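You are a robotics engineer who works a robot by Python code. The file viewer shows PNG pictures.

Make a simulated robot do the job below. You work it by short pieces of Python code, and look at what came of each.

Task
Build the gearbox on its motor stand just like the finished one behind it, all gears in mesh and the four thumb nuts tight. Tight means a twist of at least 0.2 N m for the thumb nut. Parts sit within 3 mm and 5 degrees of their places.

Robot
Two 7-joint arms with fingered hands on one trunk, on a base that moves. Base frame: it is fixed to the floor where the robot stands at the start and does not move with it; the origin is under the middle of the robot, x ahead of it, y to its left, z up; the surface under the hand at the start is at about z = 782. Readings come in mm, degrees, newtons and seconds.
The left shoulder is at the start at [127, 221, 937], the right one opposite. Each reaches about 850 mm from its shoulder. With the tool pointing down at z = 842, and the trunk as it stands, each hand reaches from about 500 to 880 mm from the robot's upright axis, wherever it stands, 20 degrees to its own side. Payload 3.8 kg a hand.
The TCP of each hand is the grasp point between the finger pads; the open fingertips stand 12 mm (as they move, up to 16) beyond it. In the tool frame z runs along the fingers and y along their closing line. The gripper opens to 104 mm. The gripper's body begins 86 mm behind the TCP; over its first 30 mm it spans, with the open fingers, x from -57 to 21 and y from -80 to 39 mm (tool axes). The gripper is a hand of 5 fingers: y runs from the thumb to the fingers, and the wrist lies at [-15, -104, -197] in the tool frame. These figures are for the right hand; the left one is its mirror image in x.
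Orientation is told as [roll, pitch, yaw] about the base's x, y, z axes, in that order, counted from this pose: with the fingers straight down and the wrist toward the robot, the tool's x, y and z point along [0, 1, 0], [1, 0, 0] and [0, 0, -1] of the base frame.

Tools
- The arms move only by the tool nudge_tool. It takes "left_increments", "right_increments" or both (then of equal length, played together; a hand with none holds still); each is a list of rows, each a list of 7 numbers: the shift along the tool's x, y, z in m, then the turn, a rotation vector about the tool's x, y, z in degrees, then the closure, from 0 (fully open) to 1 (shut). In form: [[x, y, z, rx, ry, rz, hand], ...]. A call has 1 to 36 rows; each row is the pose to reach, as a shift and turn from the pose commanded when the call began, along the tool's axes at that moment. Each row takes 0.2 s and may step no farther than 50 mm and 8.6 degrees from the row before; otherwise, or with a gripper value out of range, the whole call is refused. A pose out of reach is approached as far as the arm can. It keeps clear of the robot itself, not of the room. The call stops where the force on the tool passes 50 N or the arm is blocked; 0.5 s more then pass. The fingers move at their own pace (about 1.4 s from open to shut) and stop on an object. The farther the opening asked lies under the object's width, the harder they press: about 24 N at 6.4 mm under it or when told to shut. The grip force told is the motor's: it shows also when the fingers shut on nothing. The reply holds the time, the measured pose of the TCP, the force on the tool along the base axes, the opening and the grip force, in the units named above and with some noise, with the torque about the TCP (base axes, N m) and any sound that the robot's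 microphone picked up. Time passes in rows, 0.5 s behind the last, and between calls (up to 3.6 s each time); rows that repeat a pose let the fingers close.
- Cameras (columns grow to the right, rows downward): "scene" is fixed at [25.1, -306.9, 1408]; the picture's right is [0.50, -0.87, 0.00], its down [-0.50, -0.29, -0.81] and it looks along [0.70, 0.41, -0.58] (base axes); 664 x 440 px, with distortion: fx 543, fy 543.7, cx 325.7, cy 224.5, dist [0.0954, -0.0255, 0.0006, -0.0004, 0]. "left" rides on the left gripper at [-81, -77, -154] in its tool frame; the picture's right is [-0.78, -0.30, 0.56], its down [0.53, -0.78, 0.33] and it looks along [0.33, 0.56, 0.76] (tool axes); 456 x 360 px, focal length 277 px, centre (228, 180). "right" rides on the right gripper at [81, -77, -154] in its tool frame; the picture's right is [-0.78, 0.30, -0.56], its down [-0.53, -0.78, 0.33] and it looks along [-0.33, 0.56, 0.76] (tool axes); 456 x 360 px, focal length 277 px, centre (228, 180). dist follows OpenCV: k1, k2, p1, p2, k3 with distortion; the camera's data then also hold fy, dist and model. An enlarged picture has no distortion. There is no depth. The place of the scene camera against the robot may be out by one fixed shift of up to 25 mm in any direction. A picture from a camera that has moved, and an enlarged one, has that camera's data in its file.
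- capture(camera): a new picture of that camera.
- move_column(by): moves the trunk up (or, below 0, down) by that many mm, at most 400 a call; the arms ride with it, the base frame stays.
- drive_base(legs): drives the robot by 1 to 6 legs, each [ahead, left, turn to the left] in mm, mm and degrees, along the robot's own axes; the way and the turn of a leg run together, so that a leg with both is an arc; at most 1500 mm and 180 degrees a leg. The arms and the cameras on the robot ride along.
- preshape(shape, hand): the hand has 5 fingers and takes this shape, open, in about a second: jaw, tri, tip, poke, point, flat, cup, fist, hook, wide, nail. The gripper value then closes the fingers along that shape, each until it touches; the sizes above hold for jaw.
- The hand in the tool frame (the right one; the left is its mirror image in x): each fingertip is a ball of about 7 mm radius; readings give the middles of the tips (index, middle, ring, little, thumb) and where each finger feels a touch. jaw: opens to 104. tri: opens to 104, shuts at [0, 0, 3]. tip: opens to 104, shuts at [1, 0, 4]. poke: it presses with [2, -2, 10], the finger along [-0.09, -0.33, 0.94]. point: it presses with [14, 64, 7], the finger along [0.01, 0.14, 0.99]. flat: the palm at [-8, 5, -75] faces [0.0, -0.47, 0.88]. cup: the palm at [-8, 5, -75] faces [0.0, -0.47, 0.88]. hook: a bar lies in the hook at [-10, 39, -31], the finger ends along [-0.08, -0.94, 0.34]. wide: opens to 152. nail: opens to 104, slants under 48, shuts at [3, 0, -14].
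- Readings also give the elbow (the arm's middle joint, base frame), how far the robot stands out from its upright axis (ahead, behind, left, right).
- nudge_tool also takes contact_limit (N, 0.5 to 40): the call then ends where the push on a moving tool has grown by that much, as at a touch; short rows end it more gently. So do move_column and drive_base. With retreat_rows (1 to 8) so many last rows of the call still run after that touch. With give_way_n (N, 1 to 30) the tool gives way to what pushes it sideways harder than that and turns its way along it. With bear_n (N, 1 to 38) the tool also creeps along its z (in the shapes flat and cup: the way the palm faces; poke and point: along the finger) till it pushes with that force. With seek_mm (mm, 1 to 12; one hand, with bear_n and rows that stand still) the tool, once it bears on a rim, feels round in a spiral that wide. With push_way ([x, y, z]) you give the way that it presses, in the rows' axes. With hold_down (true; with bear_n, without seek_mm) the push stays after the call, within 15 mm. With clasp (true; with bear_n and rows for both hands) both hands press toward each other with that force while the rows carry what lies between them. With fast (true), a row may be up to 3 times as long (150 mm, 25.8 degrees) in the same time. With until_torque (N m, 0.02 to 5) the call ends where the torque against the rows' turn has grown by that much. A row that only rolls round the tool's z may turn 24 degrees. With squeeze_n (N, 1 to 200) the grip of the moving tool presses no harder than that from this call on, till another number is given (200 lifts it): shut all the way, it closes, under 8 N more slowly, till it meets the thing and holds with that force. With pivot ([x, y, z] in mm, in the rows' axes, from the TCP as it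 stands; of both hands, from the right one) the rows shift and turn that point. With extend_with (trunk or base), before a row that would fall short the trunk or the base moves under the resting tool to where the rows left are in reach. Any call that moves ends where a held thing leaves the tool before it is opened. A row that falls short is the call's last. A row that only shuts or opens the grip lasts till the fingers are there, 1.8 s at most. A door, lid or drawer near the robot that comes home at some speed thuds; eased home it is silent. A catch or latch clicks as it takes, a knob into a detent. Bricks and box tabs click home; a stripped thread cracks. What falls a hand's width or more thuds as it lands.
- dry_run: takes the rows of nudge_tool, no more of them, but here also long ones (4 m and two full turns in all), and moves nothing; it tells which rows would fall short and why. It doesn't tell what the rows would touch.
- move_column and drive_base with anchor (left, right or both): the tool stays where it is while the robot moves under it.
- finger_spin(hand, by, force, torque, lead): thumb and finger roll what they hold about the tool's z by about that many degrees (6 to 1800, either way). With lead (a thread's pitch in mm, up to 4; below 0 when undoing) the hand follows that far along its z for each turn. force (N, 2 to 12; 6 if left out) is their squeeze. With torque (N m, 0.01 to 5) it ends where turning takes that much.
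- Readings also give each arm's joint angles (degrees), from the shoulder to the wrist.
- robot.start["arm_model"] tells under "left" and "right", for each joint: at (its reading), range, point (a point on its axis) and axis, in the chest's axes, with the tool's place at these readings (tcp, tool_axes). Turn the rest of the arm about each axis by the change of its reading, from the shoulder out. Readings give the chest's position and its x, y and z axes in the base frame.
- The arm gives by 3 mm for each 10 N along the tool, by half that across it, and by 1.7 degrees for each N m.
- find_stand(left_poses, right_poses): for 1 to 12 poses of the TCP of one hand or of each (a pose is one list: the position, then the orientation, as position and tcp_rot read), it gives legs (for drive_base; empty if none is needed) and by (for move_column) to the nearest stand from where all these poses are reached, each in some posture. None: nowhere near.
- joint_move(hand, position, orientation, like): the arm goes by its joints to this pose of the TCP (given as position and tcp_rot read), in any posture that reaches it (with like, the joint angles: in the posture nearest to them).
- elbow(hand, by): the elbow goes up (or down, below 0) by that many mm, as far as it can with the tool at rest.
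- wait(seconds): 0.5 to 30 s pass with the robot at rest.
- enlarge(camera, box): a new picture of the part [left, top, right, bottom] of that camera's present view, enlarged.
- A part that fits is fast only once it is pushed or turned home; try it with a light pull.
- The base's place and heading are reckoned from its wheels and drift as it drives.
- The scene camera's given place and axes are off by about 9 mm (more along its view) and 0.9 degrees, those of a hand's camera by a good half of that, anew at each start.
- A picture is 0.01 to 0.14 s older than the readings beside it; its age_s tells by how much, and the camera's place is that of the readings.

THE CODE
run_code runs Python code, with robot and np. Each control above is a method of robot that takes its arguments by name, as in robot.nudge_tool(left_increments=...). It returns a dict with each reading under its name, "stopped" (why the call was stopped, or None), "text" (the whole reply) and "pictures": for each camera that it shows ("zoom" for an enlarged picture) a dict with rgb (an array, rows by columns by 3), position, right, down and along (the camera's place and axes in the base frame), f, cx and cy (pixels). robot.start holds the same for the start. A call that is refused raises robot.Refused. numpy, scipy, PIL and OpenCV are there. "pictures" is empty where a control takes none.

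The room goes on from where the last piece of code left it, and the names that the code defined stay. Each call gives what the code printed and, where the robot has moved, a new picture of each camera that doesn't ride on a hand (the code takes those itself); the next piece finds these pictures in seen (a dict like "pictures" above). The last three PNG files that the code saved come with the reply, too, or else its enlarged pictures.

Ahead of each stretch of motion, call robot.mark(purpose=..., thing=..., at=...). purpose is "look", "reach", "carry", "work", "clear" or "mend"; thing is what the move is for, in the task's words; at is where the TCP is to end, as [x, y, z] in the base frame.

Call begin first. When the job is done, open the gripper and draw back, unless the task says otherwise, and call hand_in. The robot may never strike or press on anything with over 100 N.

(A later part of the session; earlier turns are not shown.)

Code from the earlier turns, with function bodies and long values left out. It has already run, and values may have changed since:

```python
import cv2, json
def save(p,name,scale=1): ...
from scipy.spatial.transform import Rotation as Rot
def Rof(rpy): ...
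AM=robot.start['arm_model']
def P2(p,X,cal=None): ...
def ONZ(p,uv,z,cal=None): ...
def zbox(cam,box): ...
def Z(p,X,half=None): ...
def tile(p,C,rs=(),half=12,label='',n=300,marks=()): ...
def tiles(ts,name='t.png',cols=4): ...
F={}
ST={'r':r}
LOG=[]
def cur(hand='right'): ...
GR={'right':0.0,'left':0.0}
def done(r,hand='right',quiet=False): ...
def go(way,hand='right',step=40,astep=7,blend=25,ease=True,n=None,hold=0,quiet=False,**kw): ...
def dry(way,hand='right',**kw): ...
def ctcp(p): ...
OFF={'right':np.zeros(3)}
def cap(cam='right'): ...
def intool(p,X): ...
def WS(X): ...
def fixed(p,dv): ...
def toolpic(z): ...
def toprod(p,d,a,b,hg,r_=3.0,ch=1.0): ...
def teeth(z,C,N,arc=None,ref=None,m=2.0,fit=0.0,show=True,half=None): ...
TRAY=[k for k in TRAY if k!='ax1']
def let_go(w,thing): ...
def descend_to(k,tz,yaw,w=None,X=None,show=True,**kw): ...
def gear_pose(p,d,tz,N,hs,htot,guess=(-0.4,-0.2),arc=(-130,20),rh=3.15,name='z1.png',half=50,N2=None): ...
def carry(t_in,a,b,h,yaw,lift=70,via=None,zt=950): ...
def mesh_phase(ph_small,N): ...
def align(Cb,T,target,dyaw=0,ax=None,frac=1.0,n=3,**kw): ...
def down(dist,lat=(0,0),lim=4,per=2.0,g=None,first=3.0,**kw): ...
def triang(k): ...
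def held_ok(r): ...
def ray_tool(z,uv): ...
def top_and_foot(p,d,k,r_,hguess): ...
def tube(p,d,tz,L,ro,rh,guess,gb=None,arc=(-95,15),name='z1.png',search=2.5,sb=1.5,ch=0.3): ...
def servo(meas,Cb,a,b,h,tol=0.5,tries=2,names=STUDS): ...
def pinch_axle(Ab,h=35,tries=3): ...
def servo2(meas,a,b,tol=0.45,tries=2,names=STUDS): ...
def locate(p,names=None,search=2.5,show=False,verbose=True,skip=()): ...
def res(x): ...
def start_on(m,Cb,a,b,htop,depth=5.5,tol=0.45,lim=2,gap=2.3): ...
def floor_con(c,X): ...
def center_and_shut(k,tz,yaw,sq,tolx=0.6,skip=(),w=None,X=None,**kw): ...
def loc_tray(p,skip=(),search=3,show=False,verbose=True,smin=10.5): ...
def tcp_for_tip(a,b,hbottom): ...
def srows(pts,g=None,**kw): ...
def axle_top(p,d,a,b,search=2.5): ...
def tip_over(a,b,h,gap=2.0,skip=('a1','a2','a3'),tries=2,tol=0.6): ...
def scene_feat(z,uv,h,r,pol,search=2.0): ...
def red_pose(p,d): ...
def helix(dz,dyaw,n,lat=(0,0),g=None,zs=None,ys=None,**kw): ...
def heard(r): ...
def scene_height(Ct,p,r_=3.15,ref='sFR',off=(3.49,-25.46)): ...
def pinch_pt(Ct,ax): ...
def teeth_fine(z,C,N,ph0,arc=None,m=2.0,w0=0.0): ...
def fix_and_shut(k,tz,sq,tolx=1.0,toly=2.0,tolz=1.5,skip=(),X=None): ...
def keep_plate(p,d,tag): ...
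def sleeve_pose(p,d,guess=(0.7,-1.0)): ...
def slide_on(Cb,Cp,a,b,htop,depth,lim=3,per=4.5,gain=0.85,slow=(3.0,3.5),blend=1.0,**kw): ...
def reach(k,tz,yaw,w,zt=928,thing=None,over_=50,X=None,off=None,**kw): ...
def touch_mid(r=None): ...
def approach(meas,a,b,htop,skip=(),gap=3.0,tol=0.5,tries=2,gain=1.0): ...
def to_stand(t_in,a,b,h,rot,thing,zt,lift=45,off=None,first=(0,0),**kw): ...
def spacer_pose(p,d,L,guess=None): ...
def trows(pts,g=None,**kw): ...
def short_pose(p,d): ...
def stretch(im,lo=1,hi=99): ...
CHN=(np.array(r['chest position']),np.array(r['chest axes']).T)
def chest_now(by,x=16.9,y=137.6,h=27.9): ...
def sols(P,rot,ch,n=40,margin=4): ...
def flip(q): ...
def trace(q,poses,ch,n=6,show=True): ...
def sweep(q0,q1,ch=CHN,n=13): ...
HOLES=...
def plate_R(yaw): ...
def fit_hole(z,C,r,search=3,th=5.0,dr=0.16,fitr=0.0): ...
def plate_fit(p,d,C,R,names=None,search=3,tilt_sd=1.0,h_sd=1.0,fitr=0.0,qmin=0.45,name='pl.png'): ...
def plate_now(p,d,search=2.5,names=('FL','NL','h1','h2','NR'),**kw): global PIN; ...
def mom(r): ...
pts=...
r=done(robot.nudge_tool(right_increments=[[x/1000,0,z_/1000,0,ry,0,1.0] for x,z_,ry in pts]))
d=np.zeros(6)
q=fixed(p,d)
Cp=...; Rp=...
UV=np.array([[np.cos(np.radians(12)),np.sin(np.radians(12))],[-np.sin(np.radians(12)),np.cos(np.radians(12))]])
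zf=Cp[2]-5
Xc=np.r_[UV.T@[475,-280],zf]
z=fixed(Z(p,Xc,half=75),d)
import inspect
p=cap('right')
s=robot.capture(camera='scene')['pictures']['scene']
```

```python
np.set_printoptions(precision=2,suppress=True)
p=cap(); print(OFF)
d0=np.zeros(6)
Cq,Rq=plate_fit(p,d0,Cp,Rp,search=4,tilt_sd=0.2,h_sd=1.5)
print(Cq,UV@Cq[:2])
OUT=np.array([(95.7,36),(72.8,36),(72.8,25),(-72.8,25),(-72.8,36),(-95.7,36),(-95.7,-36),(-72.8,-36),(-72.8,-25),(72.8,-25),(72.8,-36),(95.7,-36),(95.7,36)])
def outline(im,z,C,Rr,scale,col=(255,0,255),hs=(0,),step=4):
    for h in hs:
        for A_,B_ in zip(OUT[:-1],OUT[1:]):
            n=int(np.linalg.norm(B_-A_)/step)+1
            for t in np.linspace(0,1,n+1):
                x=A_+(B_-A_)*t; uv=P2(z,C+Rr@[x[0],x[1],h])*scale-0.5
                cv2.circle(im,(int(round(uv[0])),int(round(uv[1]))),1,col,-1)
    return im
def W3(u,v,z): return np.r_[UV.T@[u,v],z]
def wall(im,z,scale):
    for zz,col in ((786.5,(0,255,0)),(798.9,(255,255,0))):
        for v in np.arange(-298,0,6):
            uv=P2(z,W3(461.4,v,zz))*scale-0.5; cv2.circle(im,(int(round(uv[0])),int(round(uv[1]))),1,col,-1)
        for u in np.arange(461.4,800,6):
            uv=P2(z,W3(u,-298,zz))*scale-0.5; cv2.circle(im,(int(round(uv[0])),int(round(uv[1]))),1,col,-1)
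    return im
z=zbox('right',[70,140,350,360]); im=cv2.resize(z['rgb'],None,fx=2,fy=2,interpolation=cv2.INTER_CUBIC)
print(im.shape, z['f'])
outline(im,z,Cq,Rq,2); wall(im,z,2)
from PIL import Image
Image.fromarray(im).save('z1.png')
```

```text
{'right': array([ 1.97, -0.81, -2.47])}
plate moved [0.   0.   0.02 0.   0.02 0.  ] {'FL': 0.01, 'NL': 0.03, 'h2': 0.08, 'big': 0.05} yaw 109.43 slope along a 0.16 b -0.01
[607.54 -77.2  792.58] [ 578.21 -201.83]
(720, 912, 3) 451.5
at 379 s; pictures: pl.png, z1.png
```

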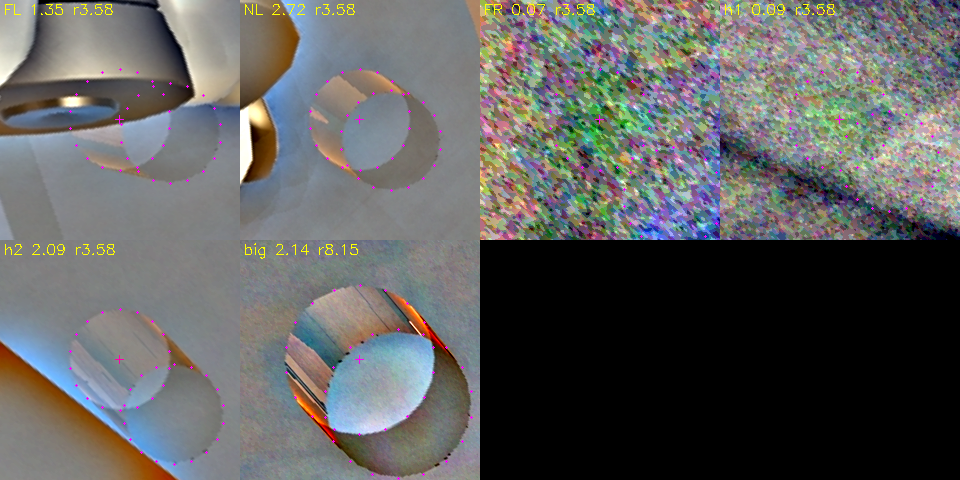

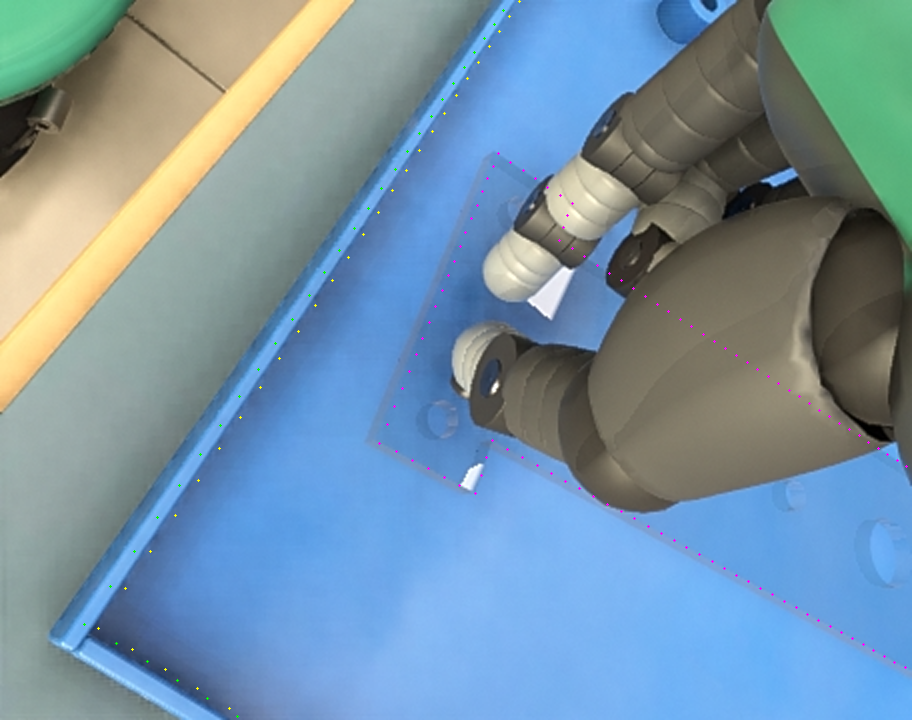

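```python
for uv in [(92,637),(258,366),(400,166),(500,24)]:
    for zz in (800.0,):
        X=ONZ(z,np.array(uv)/2,zz); print(uv,UV@X[:2])
for uv in [(88,640),(200,700)]:
    X=ONZ(z,np.array(uv)/2,800.); print('right wall',uv,UV@X[:2])
# far end of the plate
E=Cq+Rq@[-95.7,-5,0]; print('far end',E,UV@E[:2])
print(ST['r']['right_joint angles'])
tipP=np.array([14,63,0.])
for yaw in (90,85):
    Rw=Rof([0,0,yaw]); T=E+Rq@[-14,0,0]; T[2]=835; T=T-Rw@tipP
    print(yaw,T)
    print(dry([(cur()[0]+[10,0,30],None),(T,yaw),(T-[0,0,42],yaw),(T+[-18,-110,-22],yaw)]))
```

```text
(92, 637) [ 461.06 -299.29]
(258, 366) [ 458.65 -253.6 ]
(400, 166) [ 459.52 -202.85]
(500, 24) [ 460.22 -153.22]
right wall (88, 640) [ 460.81 -299.84]
right wall (200, 700) [ 480.27 -299.08]
far end [699.46 -50.09 792.31] [ 673.76 -194.42]
[70.2, 99.8, -81.5, 95.9, 133.1, -72.0, -99.9]
90 [ 726.66 -108.44  835.  ]
right hand would fall short: row 10, 11 (row 10: the arm is stretched; short by 13.0 mm and 0.0 degrees; the last pose is in reach with the trunk moved by -50.0 mm; with extend_with the robot looks for a place from which the rows are in reach)
right fingertips at the last pose, as now bent (base frame): [[707.0, -212.0, 809.0], [717.0, -223.0, 861.0], [733.0, -226.0, 870.0], [744.0, -227.0, 876.0], [707.0, -233.0, 811.0]]
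None
85 [ 721.11 -109.42  835.  ]
every row is in reach
right fingertips at the last pose, as now bent (base frame): [[702.0, -213.0, 809.0], [711.0, -224.0, 861.0], [727.0, -229.0, 870.0], [738.0, -231.0, 876.0], [700.0, -233.0, 811.0]]
None
at 379 s; pictures: scene
```

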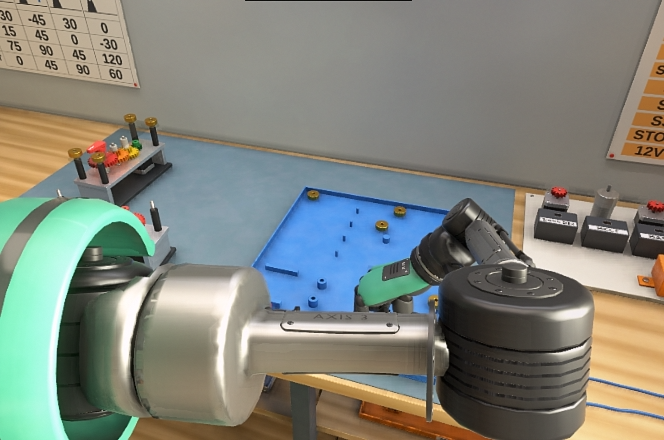

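```python
q=ST['r']['right_joint angles']
for yaw in (70,55,40):
    Rw=Rof([0,0,yaw]); T=E+Rq@[-14,0,0]; T[2]=835; T=T-Rw@tipP
    print(yaw,T)
    try:
        trace(q,[(cur()[0]+[10,0,30],[0,0,105]),(T,[0,0,yaw]),(T-[0,0,42],[0,0,yaw]),(T+[-18,-110,-22],[0,0,yaw]),(np.array([590,-128,830.]),[0,0,82])],CHN,n=2)
    except Exception as e: print('err',e)
print([ (j['range']) for j in AM['right']['joints']] if isinstance(AM['right'],dict) and 'joints' in AM['right'] else AM['right'])
```

```text
70 [ 704.27 -109.42  835.  ]
err not enough values to unpack (expected 3, got 2)
55 [ 687.99 -105.07  835.  ]
err not enough values to unpack (expected 3, got 2)
40 [673.4  -96.66 835.  ]
err not enough values to unpack (expected 3, got 2)
{'at': [147.5, 28.87, -63.06, 94.39, -91.84, 115.16, -115.73], 'range': [[-66.0, 170.0], [-23.0, 147.0], [-147.0, 147.0], [2.0, 144.0], [-164.0, 164.0], [-115.0, 115.0], [-172.0, 172.0]], 'point': [[39.6, -152.1, 0.1], [39.6, -221.2, 0.1], [80.8, -263.5, 64.8], [172.4, -339.1, 233.8], [166.4, -266.0, 314.5], [124.8, -84.2, 436.7], [173.1, -84.2, 410.5]], 'axis': [[0.0, -1.0, -0.0001], [0.8436, 0.0001, -0.537], [0.4703, -0.4829, 0.7387], [-0.8695, -0.3968, 0.2942], [-0.1866, 0.8153, 0.5482], [-0.4293, 0.4342, -0.7919], [0.8792, 0.0001, -0.4765]], 'slides': [False, False, False, False, False, False, False], 'tcp': [301.7, -69.1, 300.7], 'tool_axes': [[-0.0001, 1.0, 0.0001], [0.9096, 0.0, 0.4154], [0.4154, 0.0001, -0.9096]]}
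at 379 s; pictures: none, as the robot has not moved
```

```python
for yaw in (70,55,40):
    Rw=Rof([0,0,yaw]); T=E+Rq@[-14,0,0]; T[2]=835; T=T-Rw@tipP
    print(yaw,T)
    trace(q,[('up',cur()[0]+[10,0,30],[0,0,105]),('over',T,[0,0,yaw]),('down',T-[0,0,42],[0,0,yaw]),('swung',T+[-18,-110,-22],[0,0,yaw]),('pinch',np.array([590,-128,830.]),[0,0,82])],CHN,n=3)
```

```text
70 [ 704.27 -109.42  835.  ]
up           [ 72. 103. -79.  98. 133. -71. -95.] elbow [ 283. -299. 1131.] err 0.2
over         [ 75.  83. -74.  68. 125. -63. -69.] elbow [ 361. -252. 1088.] err 0.1
down         [ 71.  80. -76.  65. 129. -59. -74.] elbow [ 367. -246. 1077.] err 0.4
swung        [ 69.  85. -75.  53. 136. -70. -88.] elbow [ 351. -260. 1088.] err 0.2
pinch        [ 67. 102. -77.  92. 136. -59. -82.] elbow [ 286. -298. 1134.] err 0.1
55 [ 687.99 -105.07  835.  ]
up           [ 72. 103. -79.  98. 133. -71. -95.] elbow [ 283. -299. 1131.] err 0.2
over         [ 72.  91. -74.  83. 120. -49. -49.] elbow [ 329. -277. 1105.] err 0.5
down         [ 69.  89. -77.  81. 123. -44. -53.] elbow [ 337. -271. 1096.] err 0.5
swung        [ 68.  96. -79.  71. 138. -53. -72.] elbow [ 311. -287. 1114.] err 0.1
pinch        [ 69. 102. -78.  92. 135. -60. -82.] elbow [ 285. -298. 1132.] err 0.0
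40 [673.4  -96.66 835.  ]
up           [ 72. 103. -79.  98. 133. -71. -95.] elbow [ 283. -299. 1131.] err 0.2
over         [ 66.  97. -71.  95. 106. -38. -22.] elbow [ 307. -289. 1122.] err 0.1
down         [ 63.  95. -75.  93. 107. -33. -24.] elbow [ 317. -284. 1112.] err 0.4
swung        [ 66. 104. -81.  86. 131. -38. -51.] elbow [ 281. -300. 1135.] err 0.3
pinch        [ 72. 102. -80.  92. 134. -60. -81.] elbow [ 284. -299. 1130.] err 0.1
at 379 s; pictures: none, as the robot has not moved
```

```python
yaw=60; Rw=Rof([0,0,yaw]); T=E+Rq@[-14,0,0]; T[2]=828; T=T-Rw@tipP
robot.mark(purpose="mend",thing="clear plate",at=(T-[0,0,35]).tolist())
P_now=cur()[0]
r=go([(P_now+[8,0,26],None,0.8),(T,[0,0,yaw],0.4)],blend=20)
r=done(robot.preshape(shape='point',hand='right')); GR['right']=0.0
print(r['right_fingertips'], r['right_joint angles'])
p=cap(); print(OFF); save(p,'r.png',2)
```

```text
t 381.1 P [692.8, -106.9, 828.4] rot [-0.1, -0.1, 60.1] F [0.2, 0.5, 0.1] M [0.0, -0.01, -0.04] w 61.7 g 0.0 stop None ["right joints allow a turn about the tool's z of: [220.0, -70.0]"] {"right joints allow a turn about the tool's z of": [220.0, -70.0]}
t 382.7 P [692.3, -106.4, 828.8] rot [-0.1, -0.1, 60.1] F [0.4, 0.6, -0.1] M [-0.01, 0.01, -0.02] w 0.1 g 0.0 stop None [] {}
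[[13.9, 63.7, -0.7], [-10.1, -6.7, -54.6], [-24.0, -10.8, -57.4], [-37.1, -10.1, -59.6], [19.2, 32.1, -25.5]] [71.2, 89.2, -73.3, 79.0, 123.1, -52.6, -56.6]
{'right': array([-0.15, -2.03, -1.26])}
at 383 s; pictures: scene, r.png
```

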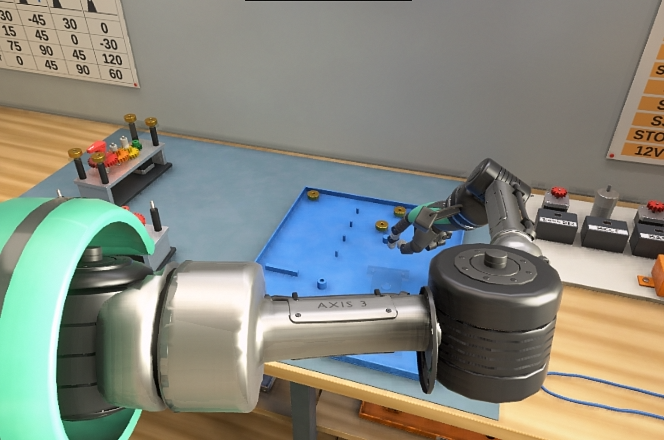

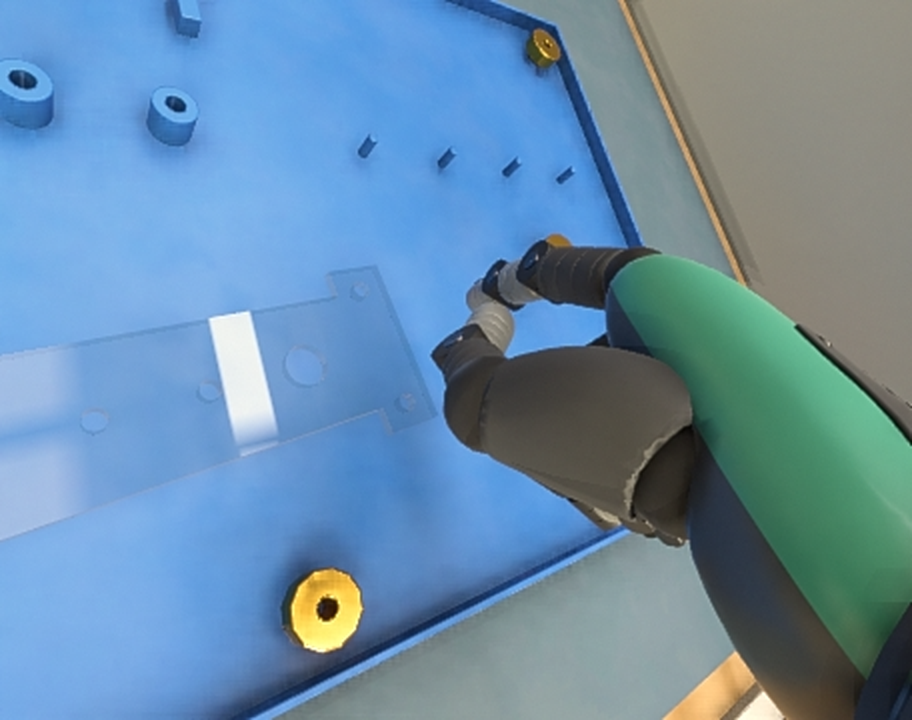

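```python
d=loc_tray(p,skip=('nutB','nutC'),show=True); print(OFF)
Cq,Rq=plate_fit(p,d,Cq-[0,0,1.08],Rq,search=4,tilt_sd=0.2,h_sd=0.5)
print(Cq,UV@Cq[:2])
q_=fixed(p,d); T_,Rt_=ctcp(q_); ball=T_+Rt_@[13.9,63.7,-0.7]; print('ball',ball,'in plate',Rq.T@(ball-Cq))
z=fixed(Z(p,Cq+Rq@[-90,0,10],half=70),d); im=cv2.resize(z['rgb'],None,fx=2,fy=2,interpolation=cv2.INTER_CUBIC)
outline(im,z,Cq,Rq,2)
uv=P2(z,ball)*2; rr=6.85*z['f']/np.linalg.norm(ball-z['position'])*2
cv2.circle(im,(int(uv[0]),int(uv[1])),int(rr),(0,255,0),1)
Image.fromarray(im).save('z1.png')
```

```text
locate [ 0.02  0.02  0.01  0.35 -0.63  0.4 ] {'nutA': 0.0, 'nutD': 0.01}
{'right': array([-0.65, -2.75, -1.4 ])}
plate moved [ 2.01  2.16  0.26  0.03 -0.27 -0.14] {'FR': 0.03, 'NR': 0.04, 'h1': 0.01, 'h2': 0.01, 'big': 0.05} yaw 109.28 slope along a -0.10 b -0.07
[609.55 -75.04 791.75] [ 580.63 -200.14]
ball [712.06 -41.31 830.75] in plate [-107.97   -2.06   38.8 ]
at 383 s; pictures: loc.png, pl.png, z1.png
```

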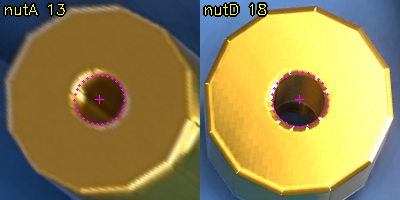

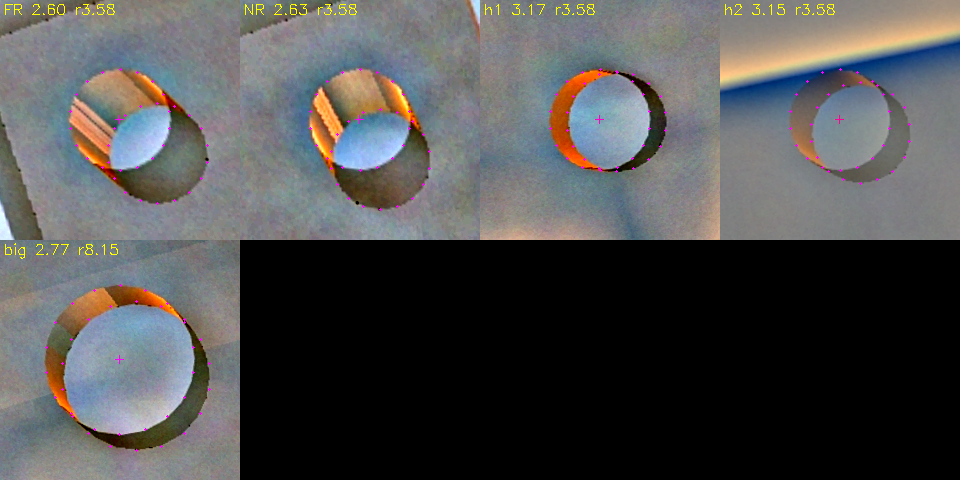

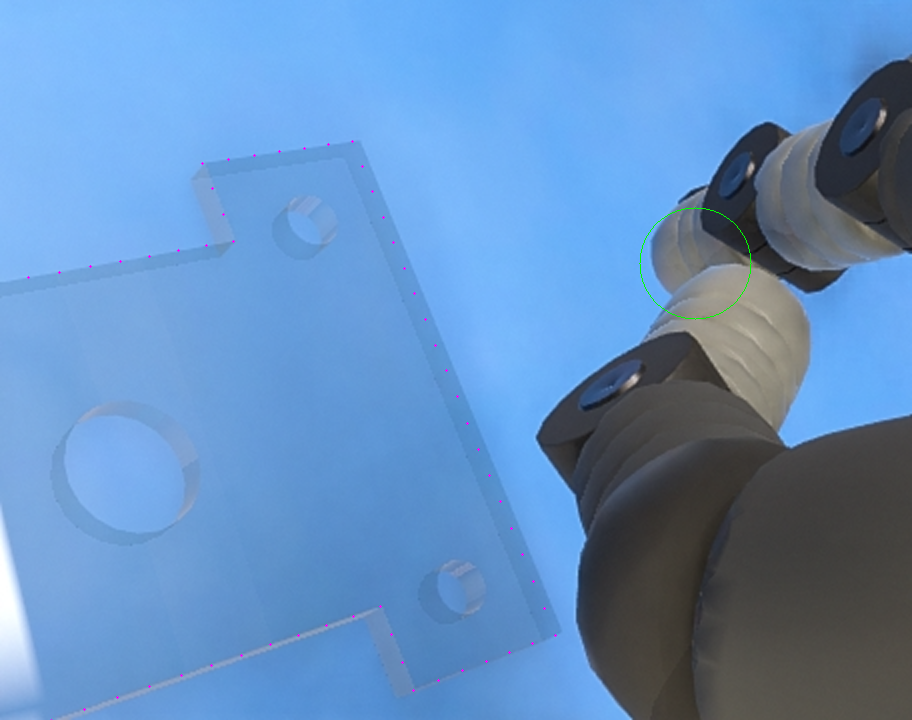

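```python
def wrows(pts,g=None,**kw):
    """world shifts (mm) from the pose commanded now"""
    Rt=cur()[1]; return trows([tuple(Rt.T@np.array(x,float)) for x in pts],g=g,**kw)
lat=Rq@[1.0,-4,0]; lat[2]=0
pts=[lat*0.3+[0,0,-4],lat*0.6+[0,0,-9],lat*0.9+[0,0,-14],lat+[0,0,-19],lat+[0,0,-24],lat+[0,0,-29],lat+[0,0,-32.5]]+[lat+[0,0,-z_] for z_ in (34.2,35.2,36.0,36.8,37.6,38.4,39.2,40.0)]
r=wrows(pts,contact_limit=1.5)
print(r['right_fingertips'][0])
p=cap(); d=loc_tray(p,skip=('nutB','nutC')); print(OFF)
q_=fixed(p,d); T_,Rt_=ctcp(q_); ball=T_+Rt_@r['right_fingertips'][0]; print('ball',ball,'in plate',Rq.T@(ball-Cq))
z=fixed(Z(p,Cq+Rq@[-90,0,0],half=60),d); im=cv2.resize(z['rgb'],None,fx=2,fy=2,interpolation=cv2.INTER_CUBIC)
outline(im,z,Cq,Rq,2); Image.fromarray(im).save('z1.png')
```

```text
t 386.7 P [692.4, -112.0, 790.3] rot [-0.1, -0.4, 60.2] F [0.6, -0.7, 1.7] M [0.11, -0.03, -0.03] w 0.1 g 0.0 stop stopped in row 15 (right hand): the force on the tool changed by as much as was asked; the commanded pose now lies on the row's line, as far along as the tool got ["right joints allow a turn about the tool's z of: [30.0, -60.0]", "stopped in row 15 (right hand): the force on the tool changed by as much as was asked; the commanded pose now lies on the row's line, as far along as the tool got"] {'right_touch': [[14.6, 63.4, 6.9], None, None, None, None], "right joints allow a turn about the tool's z of": [30.0, -60.0]}
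[14.2, 63.1, 0.4]
locate [ 0.03  0.02 -0.    0.62 -1.59  0.64] {'nutD': 0.02}
{'right': array([-1.36, -3.21, -0.99])}
ball [712.28 -46.82 791.03] in plate [-106.29   -7.29   -0.92]
at 387 s; pictures: scene, z1.png
```

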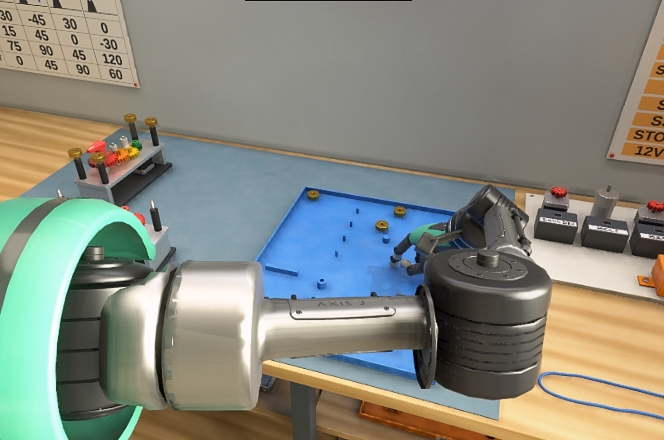

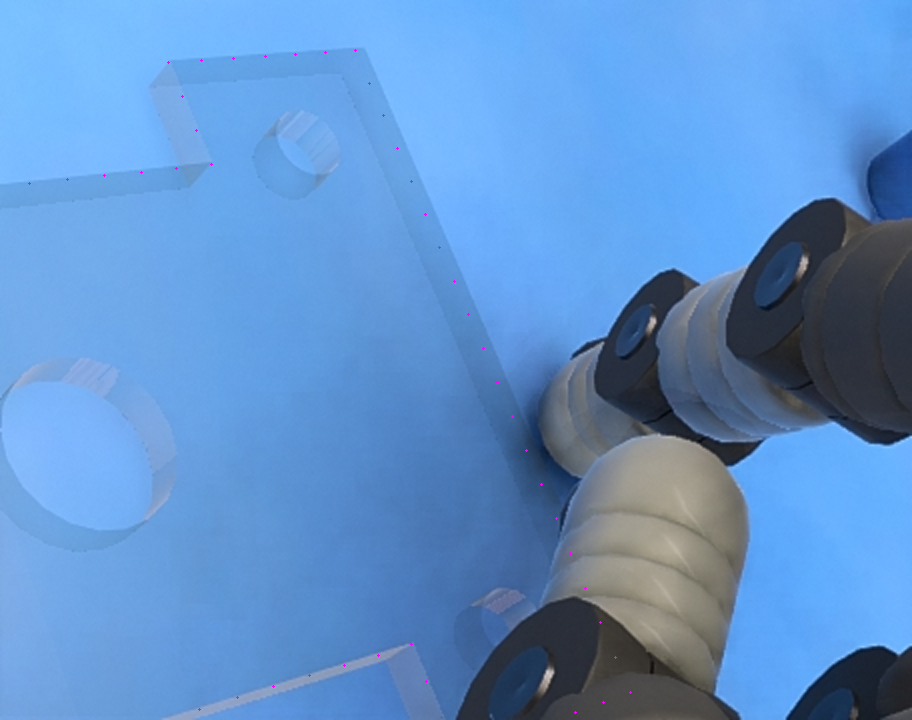

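```python
print(ST['r']['clock'], cur()[0])
eu=np.r_[UV[0],0]; ev=np.r_[UV[1],0]
robot.mark(purpose="work",thing="clear plate",at=(cur()[0]-25*eu-8*ev).tolist())
pts=[-s_*eu-t_*ev+[0,0,0.8] for s_,t_ in ((2,0),(5,0.5),(9,2),(13,4),(17,6),(20,7.5),(22,8),(23.5,8),(25,8),(26.2,8),(27.4,8),(28.6,8),(29.8,8))]
r=wrows(pts,contact_limit=4.5)
print(r['right_fingertips'][0])
p=cap(); d=loc_tray(p,skip=('nutB','nutC')); print(OFF)
q_=fixed(p,d); T_,Rt_=ctcp(q_); ball=T_+Rt_@r['right_fingertips'][0]; print('ball',ball,UV@ball[:2])
save(p,'r.png',2)
```

```text
386.7 [ 692.4 -112.   790.3]
t 389.9 P [670.1, -125.0, 790.9] rot [-0.1, -0.4, 59.2] F [3.4, -0.2, 0.3] M [0.05, -0.03, -0.19] w 0.1 g 0.0 stop stopped in row 13 (right hand): the force on the tool changed by as much as was asked; the commanded pose now lies on the row's line, as far along as the tool got ["right joints allow a turn about the tool's z of: [20.0, -110.0]", "stopped in row 13 (right hand): the force on the tool changed by as much as was asked; the commanded pose now lies on the row's line, as far along as the tool got"] {'right_touch': [[17.8, 59.1, 1.3], None, None, None, None], "right joints allow a turn about the tool's z of": [20.0, -110.0]}
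[14.2, 63.1, 0.4]
locate [0. 0. 0. 0. 0. 0.] NONE
{'right': array([ 1.71, -3.11, -1.32])}
ball [687.83 -60.21 791.94] [ 660.28 -201.9 ]
at 390 s; pictures: scene, r.png
```

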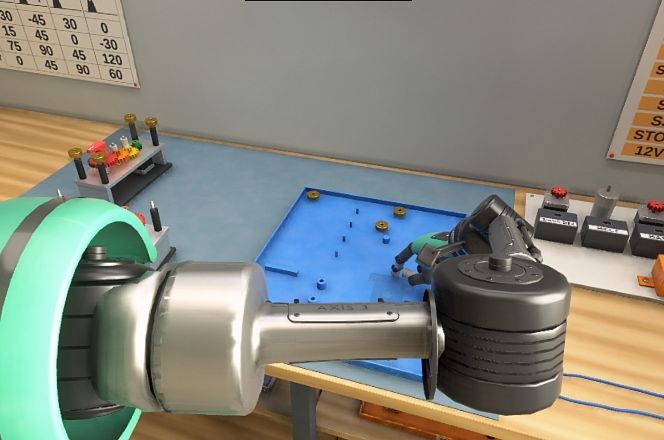

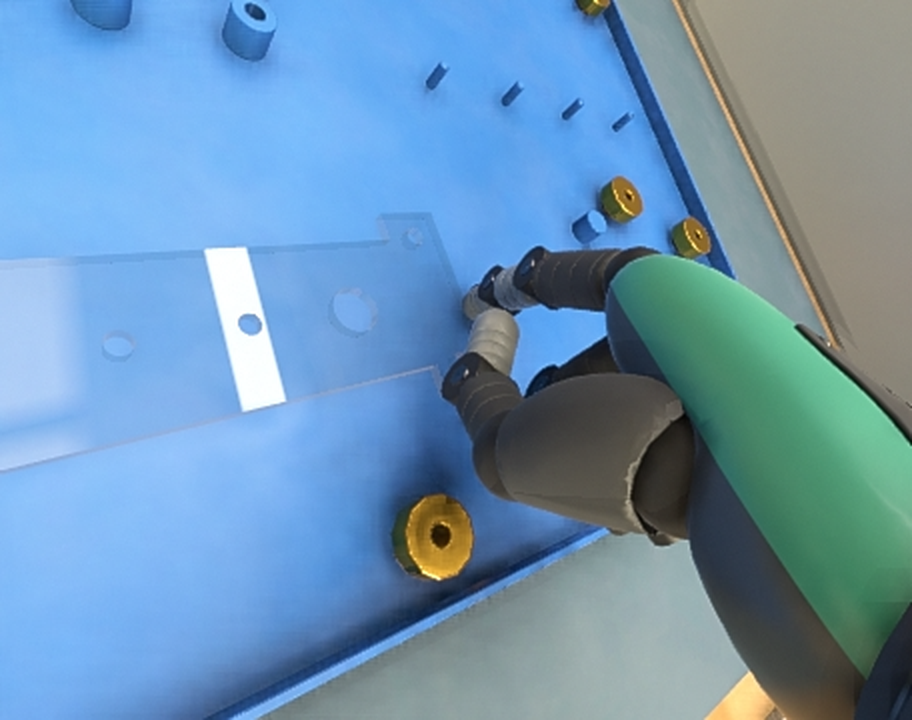

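```python
d=loc_tray(p,search=6,show=True); print(OFF)
Cg=Cq-19.5*eu-2*ev; Rg=Rot.from_rotvec([0,0,-3],degrees=True).as_matrix()@Rq
Cq2,Rq2=plate_fit(p,d,Cg,Rg,names=('FR','h1','h2','big'),search=6,tilt_sd=0.2,h_sd=0.5)
print(Cq2,UV@Cq2[:2])
for b_ in (36,-36): print('near corner',UV@(Cq2+Rq2@[95.7,b_,0])[:2])
q_=fixed(p,d); T_,Rt_=ctcp(q_); ball=T_+Rt_@r['right_fingertips'][0]; print('ball',ball,UV@ball[:2],Rq2.T@(ball-Cq2))
```

```text
locate [-0.05  0.08  0.08  2.6  -0.52  1.93] {'nutC': 0.04, 'nutD': 0.04}
{'right': array([-1.66, -3.63, -1.59])}
plate moved [ 0.88 -0.88 -0.18  0.03 -0.02 -0.81] {'FR': 0.03, 'h1': 0.01, 'h2': 0.02, 'big': 0.05} yaw 105.48 slope along a -0.13 b -0.04
[591.77 -81.93 791.58] [ 561.81 -203.18]
near corner [ 464.1  -173.05]
near corner [ 468.47 -244.92]
ball [691.33 -59.72 792.24] [ 663.8  -202.15] [-101.87   -5.15    0.43]
at 390 s; pictures: loc.png, pl.png
```

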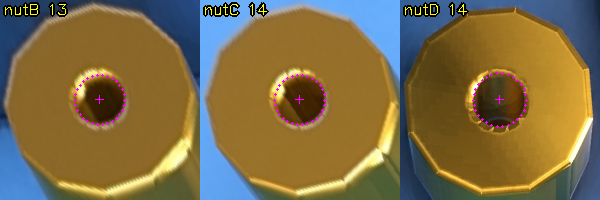

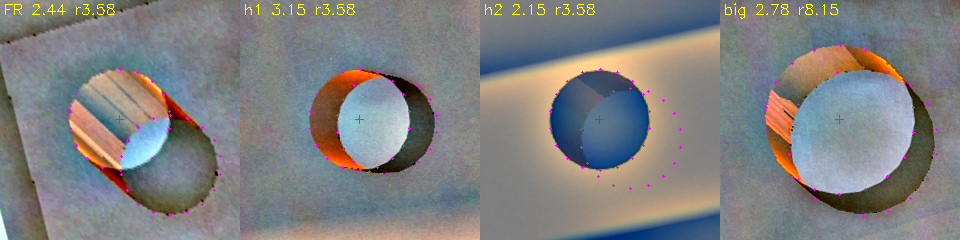

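```python
Rt=cur()[1]
robot.mark(purpose="work",thing="clear plate",at=(cur()[0]+[0,0,23]).tolist())
hs=[1,2.5,4.5,7,10,13,16,19,21.5,23]
pts=[-(1.25*(h_/22)**2)*eu+[0,0,h_] for h_ in hs]
r=wrows(pts,bear_n=3.5,push_way=list(map(float,Rt.T@(-eu))))
heard(r); print(r['right_fingertips'][0])
p=cap(); d=loc_tray(p,search=6); print(OFF)
q_=fixed(p,d); T_,Rt_=ctcp(q_); ball=T_+Rt_@r['right_fingertips'][0]; print('ball',ball,UV@ball[:2])
save(p,'r.png',2)
```

```text
t 392.2 P [662.8, -126.5, 814.9] rot [0.1, 0.1, 59.7] F [0.4, 0.0, -0.2] M [0.01, 0.02, 0.04] w 0.1 g 0.1 stop None ["right joints allow a turn about the tool's z of: [30.0, -120.0]"] {"right joints allow a turn about the tool's z of": [30.0, -120.0]}
[]
[14.2, 63.1, 0.4]
locate [-0.02  0.04  0.04  0.67 -0.47  0.94] {'nutC': 0.02, 'nutD': 0.03}
{'right': array([-2.06, -3.66,  0.3 ])}
ball [683.88 -61.02 813.96] [ 656.24 -201.87]
at 392 s; pictures: scene, r.png
```

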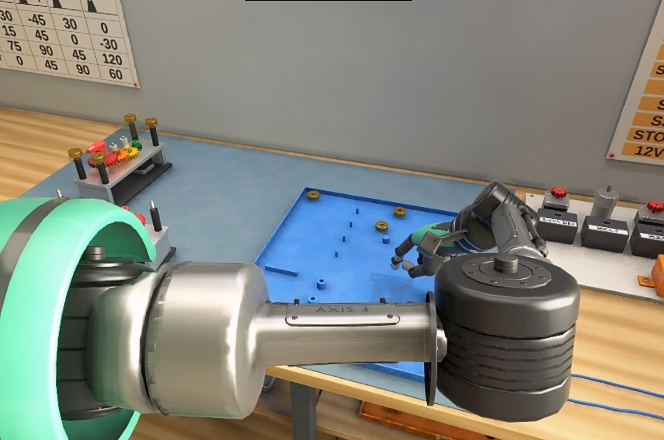

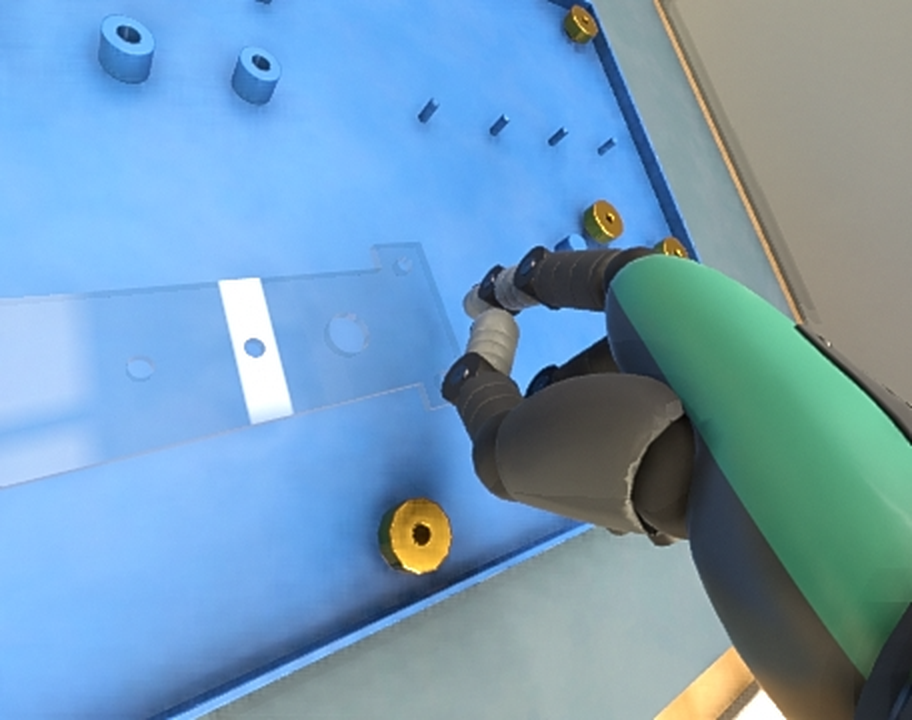

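```python
Cq3,Rq3=plate_fit(p,d,Cq2,Rq2,names=('FR','h1','h2','big'),search=6,tilt_sd=0.5,h_sd=0.5)
print(Cq3,UV@Cq3[:2])
for b_ in (36,-36): print('near corner',UV@(Cq3+Rq3@[95.7,b_,0])[:2])
print('ball in plate',Rq3.T@(ball-Cq3))
print(r['text'])
for x in LOG[-4:]: print(x['clock'],x['right_joint angles'],x['chest position'],x['right_position'])
```

```text
plate moved [ 0.03 -0.39 -0.07  0.11 -0.01 -0.23] {'FR': 0.01, 'h1': 0.01, 'h2': 0.02, 'big': 0.03} yaw 105.24 slope along a -0.16 b 0.06
[591.8  -82.32 791.51] [ 561.76 -203.56]
near corner [ 464.17 -173.03]
near corner [ 468.25 -244.92]
ball in plate [-94.5   -3.63  22.18]
clock: 392.2
left_position: [290.3, 616.7, 1042.0]
left_tcp_rot: [0.0, 0.0, 27.8]
left_force: [0.2, -0.2, -0.4]
left_moment: [0.02, 0.03, 0.0]
left_gripper_width: 103.9
left_gripper_force: 0.0
left_shape: jaw
left_fingertips: [[-6.2, 57.8, 2.6], [11.4, 58.9, 3.8], [28.0, 60.3, -0.7], [43.0, 56.9, -19.5], [-0.2, -60.1, 1.7]]
left_joint angles: [91.6, 82.1, -55.4, 125.3, 78.8, -84.1, 41.9]
left_elbow: [-107.3, 645.7, 1113.2]
right_position: [662.8, -126.5, 814.9]
right_tcp_rot: [0.1, 0.1, 59.7]
right_force: [0.4, 0.0, -0.2]
right_moment: [0.01, 0.02, 0.04]
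right_gripper_width: 0.1
right_gripper_force: 0.1
right_shape: point
right_fingertips: [[14.2, 63.1, 0.4], [-10.0, -7.1, -57.9], [-25.1, -8.5, -62.4], [-37.7, -10.4, -67.1], [18.3, 30.1, -27.0]]
right_joint angles: [66.2, 95.0, -74.2, 84.4, 128.4, -48.2, -60.5]
right_elbow: [314.7, -286.8, 1114.3]
right joints allow a turn about the tool's z of: [30.0, -120.0]
trunk travel left (down, up): [-188.0, 268.0]
robot x, y, heading: [16.9, 137.6, 27.9]
stands out: [543.0, 385.0, 577.0, 663.0]
chest position: [36.1, 148.9, 1113.7]
chest axes: [[0.8697, 0.4566, -0.1873], [-0.4649, 0.8854, 0.0], [0.1659, 0.0871, 0.9823]]
382.7 [71.2, 89.2, -73.3, 79.0, 123.1, -52.6, -56.6] [36.1, 148.9, 1113.7] [692.3, -106.4, 828.8]
386.7 [67.4, 86.9, -75.1, 75.5, 127.4, -48.7, -62.3] [35.9, 149.0, 1113.7] [692.4, -112.0, 790.3]
389.9 [65.4, 92.6, -76.0, 81.7, 130.1, -45.7, -62.9] [36.5, 149.1, 1113.7] [670.1, -125.0, 790.9]
392.2 [66.2, 95.0, -74.2, 84.4, 128.4, -48.2, -60.5] [36.1, 148.9, 1113.7] [662.8, -126.5, 814.9]
at 392 s; pictures: pl.png
```

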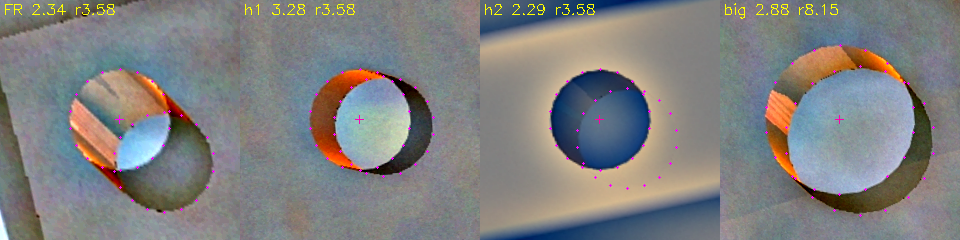

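```python
robot.mark(purpose="mend",thing="clear plate",at=(cur()[0]+5*eu-12*ev-[0,0,24.5]).tolist())
pts=[u_*eu+v_*ev+[0,0,z_] for u_,v_,z_ in ((4,0,-1),(8.5,0,-3.5),(11,0,-8),(11.5,0,-13),(11.5,0,-18),(11.5,0,-21.5),(11.5,0,-22.8),(11.5,0,-23.7),(11.5,0,-24.5),(11.5,0,-25.3),(11.5,0,-26.1))]
r=wrows(pts,contact_limit=1.5)
pts=[-s_*eu-t_*ev+[0,0,0.5] for s_,t_ in ((2,0.5),(3.8,2),(4.8,5),(5.6,9),(6.4,12),(7.4,13),(8.4,13),(9.4,13),(10.4,13),(11.4,13),(12.4,13),(13.4,13))]
r=wrows(pts,contact_limit=8)
print(r['right_fingertips'][0])
def state(show=False,names=('FR','h1','h2','big'),tilt=0.5,search=6,g=None):
    global p,d,Cq3,Rq3,ball
    p=cap(); d=loc_tray(p,search=6); print(OFF)
    if g is not None: Cq3,Rq3=g
    Cq3,Rq3=plate_fit(p,d,Cq3,Rq3,names=names,search=search,tilt_sd=tilt,h_sd=0.5+1.7*tilt)
    print('plate',Cq3,UV@Cq3[:2],'near corners',[np.r_[UV@(Cq3+Rq3@[95.7,b_,0])[:2],(Cq3+Rq3@[95.7,b_,0])[2]] for b_ in (36,-36)],'far end z %.1f'%(Cq3+Rq3@[-95.7,0,0])[2])
    T_,Rt_=ctcp(fixed(p,d)); ball=T_+Rt_@ST['r']['right_fingertips'][0]; print('ball',UV@ball[:2],ball[2],'in plate',Rq3.T@(ball-Cq3))
state(g=(Cq3-2*eu-5.5*ev,Rot.from_rotvec([0,0,-3.2],degrees=True).as_matrix()@Rq3))
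save(p,'r.png',2)
```

```text
t 394.7 P [674.6, -122.9, 791.9] rot [0.2, -0.1, 59.8] F [0.0, 0.6, 0.5] M [0.06, -0.02, 0.04] w 96.0 g 0.1 stop stopped in row 10 (right hand): the force on the tool changed by as much as was asked; the commanded pose now lies on the row's line, as far along as the tool got ["right joints allow a turn about the tool's z of: [30.0, -80.0]", "stopped in row 10 (right hand): the force on the tool changed by as much as was asked; the commanded pose now lies on the row's line, as far along as the tool got"] {'right_touch': [[13.4, 62.6, 5.4], None, None, None, None], "right joints allow a turn about the tool's z of": [30.0, -80.0]}
t 397.6 P [667.2, -137.6, 792.6] rot [0.1, -0.3, 59.4] F [5.8, 1.0, 2.1] M [0.08, -0.02, -0.3] w 0.0 g 0.0 stop None ["right joints allow a turn about the tool's z of: [30.0, -110.0]"] {'right_touch': [[14.7, 62.5, 3.6], None, None, None, None], "right joints allow a turn about the tool's z of": [30.0, -110.0]}
[13.3, 64.9, -1.2]
locate [ 0.05  0.02 -0.05  1.54 -0.33  0.92] {'nutB': 0.13, 'nutC': 0.13}
{'right': array([-1.41, -3.08, -0.9 ])}
plate moved [-0.56  3.16  0.06  0.05  0.05 -0.51] {'FR': 0.01, 'h1': 0.01, 'h2': 0.03, 'big': 0.03} yaw 101.53 slope along a -0.12 b 0.13
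plate [590.43 -84.96 791.57] [ 559.87 -205.86] near corners [array([ 464.47, -169.07,  791.44]), array([ 463.87, -241.07,  791.28])] far end z 791.8
ball [ 659.59 -213.47] 794.8402440367086 in plate [-99.79  -6.79   3.08]
at 398 s; pictures: scene, pl.png, r.png
```

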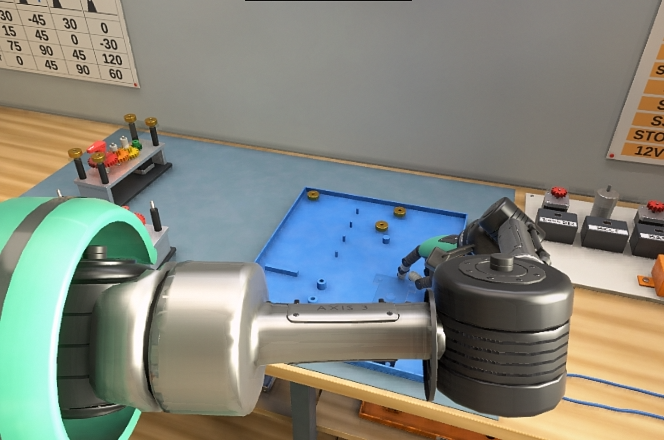

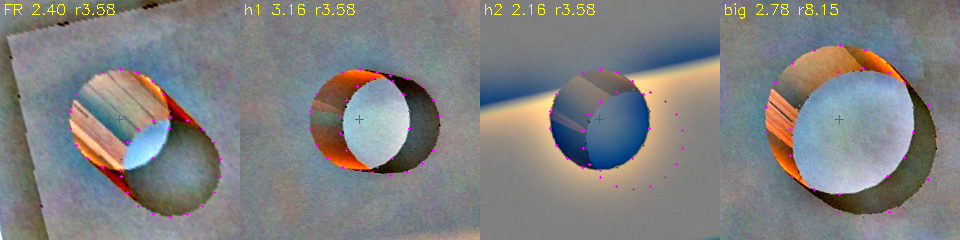

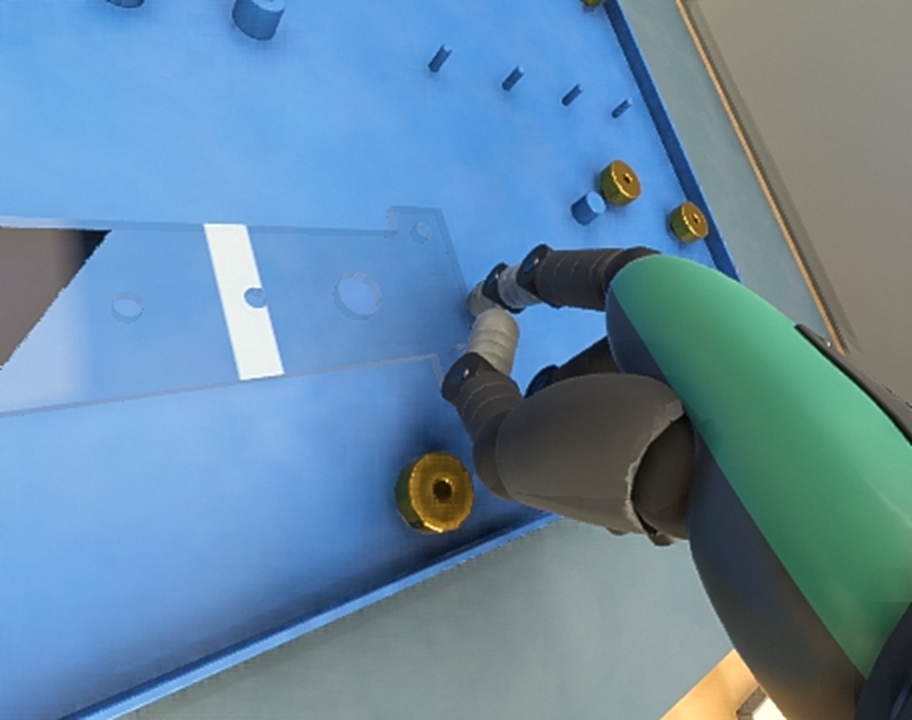

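```python
pts=[u_*eu+[0,0,z_] for u_,z_ in ((3,0),(6,-0.3),(7,-1.8),(7,-3.2),(6,-3.4),(4.5,-3.4),(3,-3.4),(1.5,-3.4),(0.5,-3.4),(0.5,-3.4),(0.5,-3.4))]
r=wrows(pts); heard(r)
print(r['right_fingertips'][0])
state()
z=Z(p,ball,half=30); save(z,'z1.png',2)
```

```text
t 399.9 P [668.0, -137.4, 790.7] rot [-0.1, -0.5, 59.4] F [6.7, 1.5, 3.8] M [0.22, -0.06, -0.32] w 0.0 g 0.0 stop None ["right joints allow a turn about the tool's z of: [30.0, -110.0]"] {'right_mean force': [5.37, 1.42, 3.09], 'right_touch': [[14.7, 62.1, 0.3], None, None, None, None], "right joints allow a turn about the tool's z of": [30.0, -110.0]}
['right_mean force: [5.37, 1.42, 3.09]']
[11.0, 65.0, -0.4]
locate [ 0.08 -0.   -0.06  1.5  -0.95  1.32] {'nutB': 0.17, 'nutC': 0.17}
{'right': array([-0.87, -2.61, -0.19])}
plate moved [-0.18 -0.18 -0.   -0.07 -0.    0.09] {'FR': 0.03, 'h1': 0.03, 'h2': 0.08, 'big': 0.08} yaw 101.62 slope along a -0.11 b 0.06
plate [590.25 -85.14 791.57] [ 559.65 -206.  ] near corners [array([ 464.2 , -169.36,  791.42]), array([ 463.72, -241.36,  791.34])] far end z 791.8
ball [ 661.62 -215.29] 791.7337854332538 in plate [-102.02   -8.62   -0.03]
at 400 s; pictures: scene, pl.png, z1.png
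```

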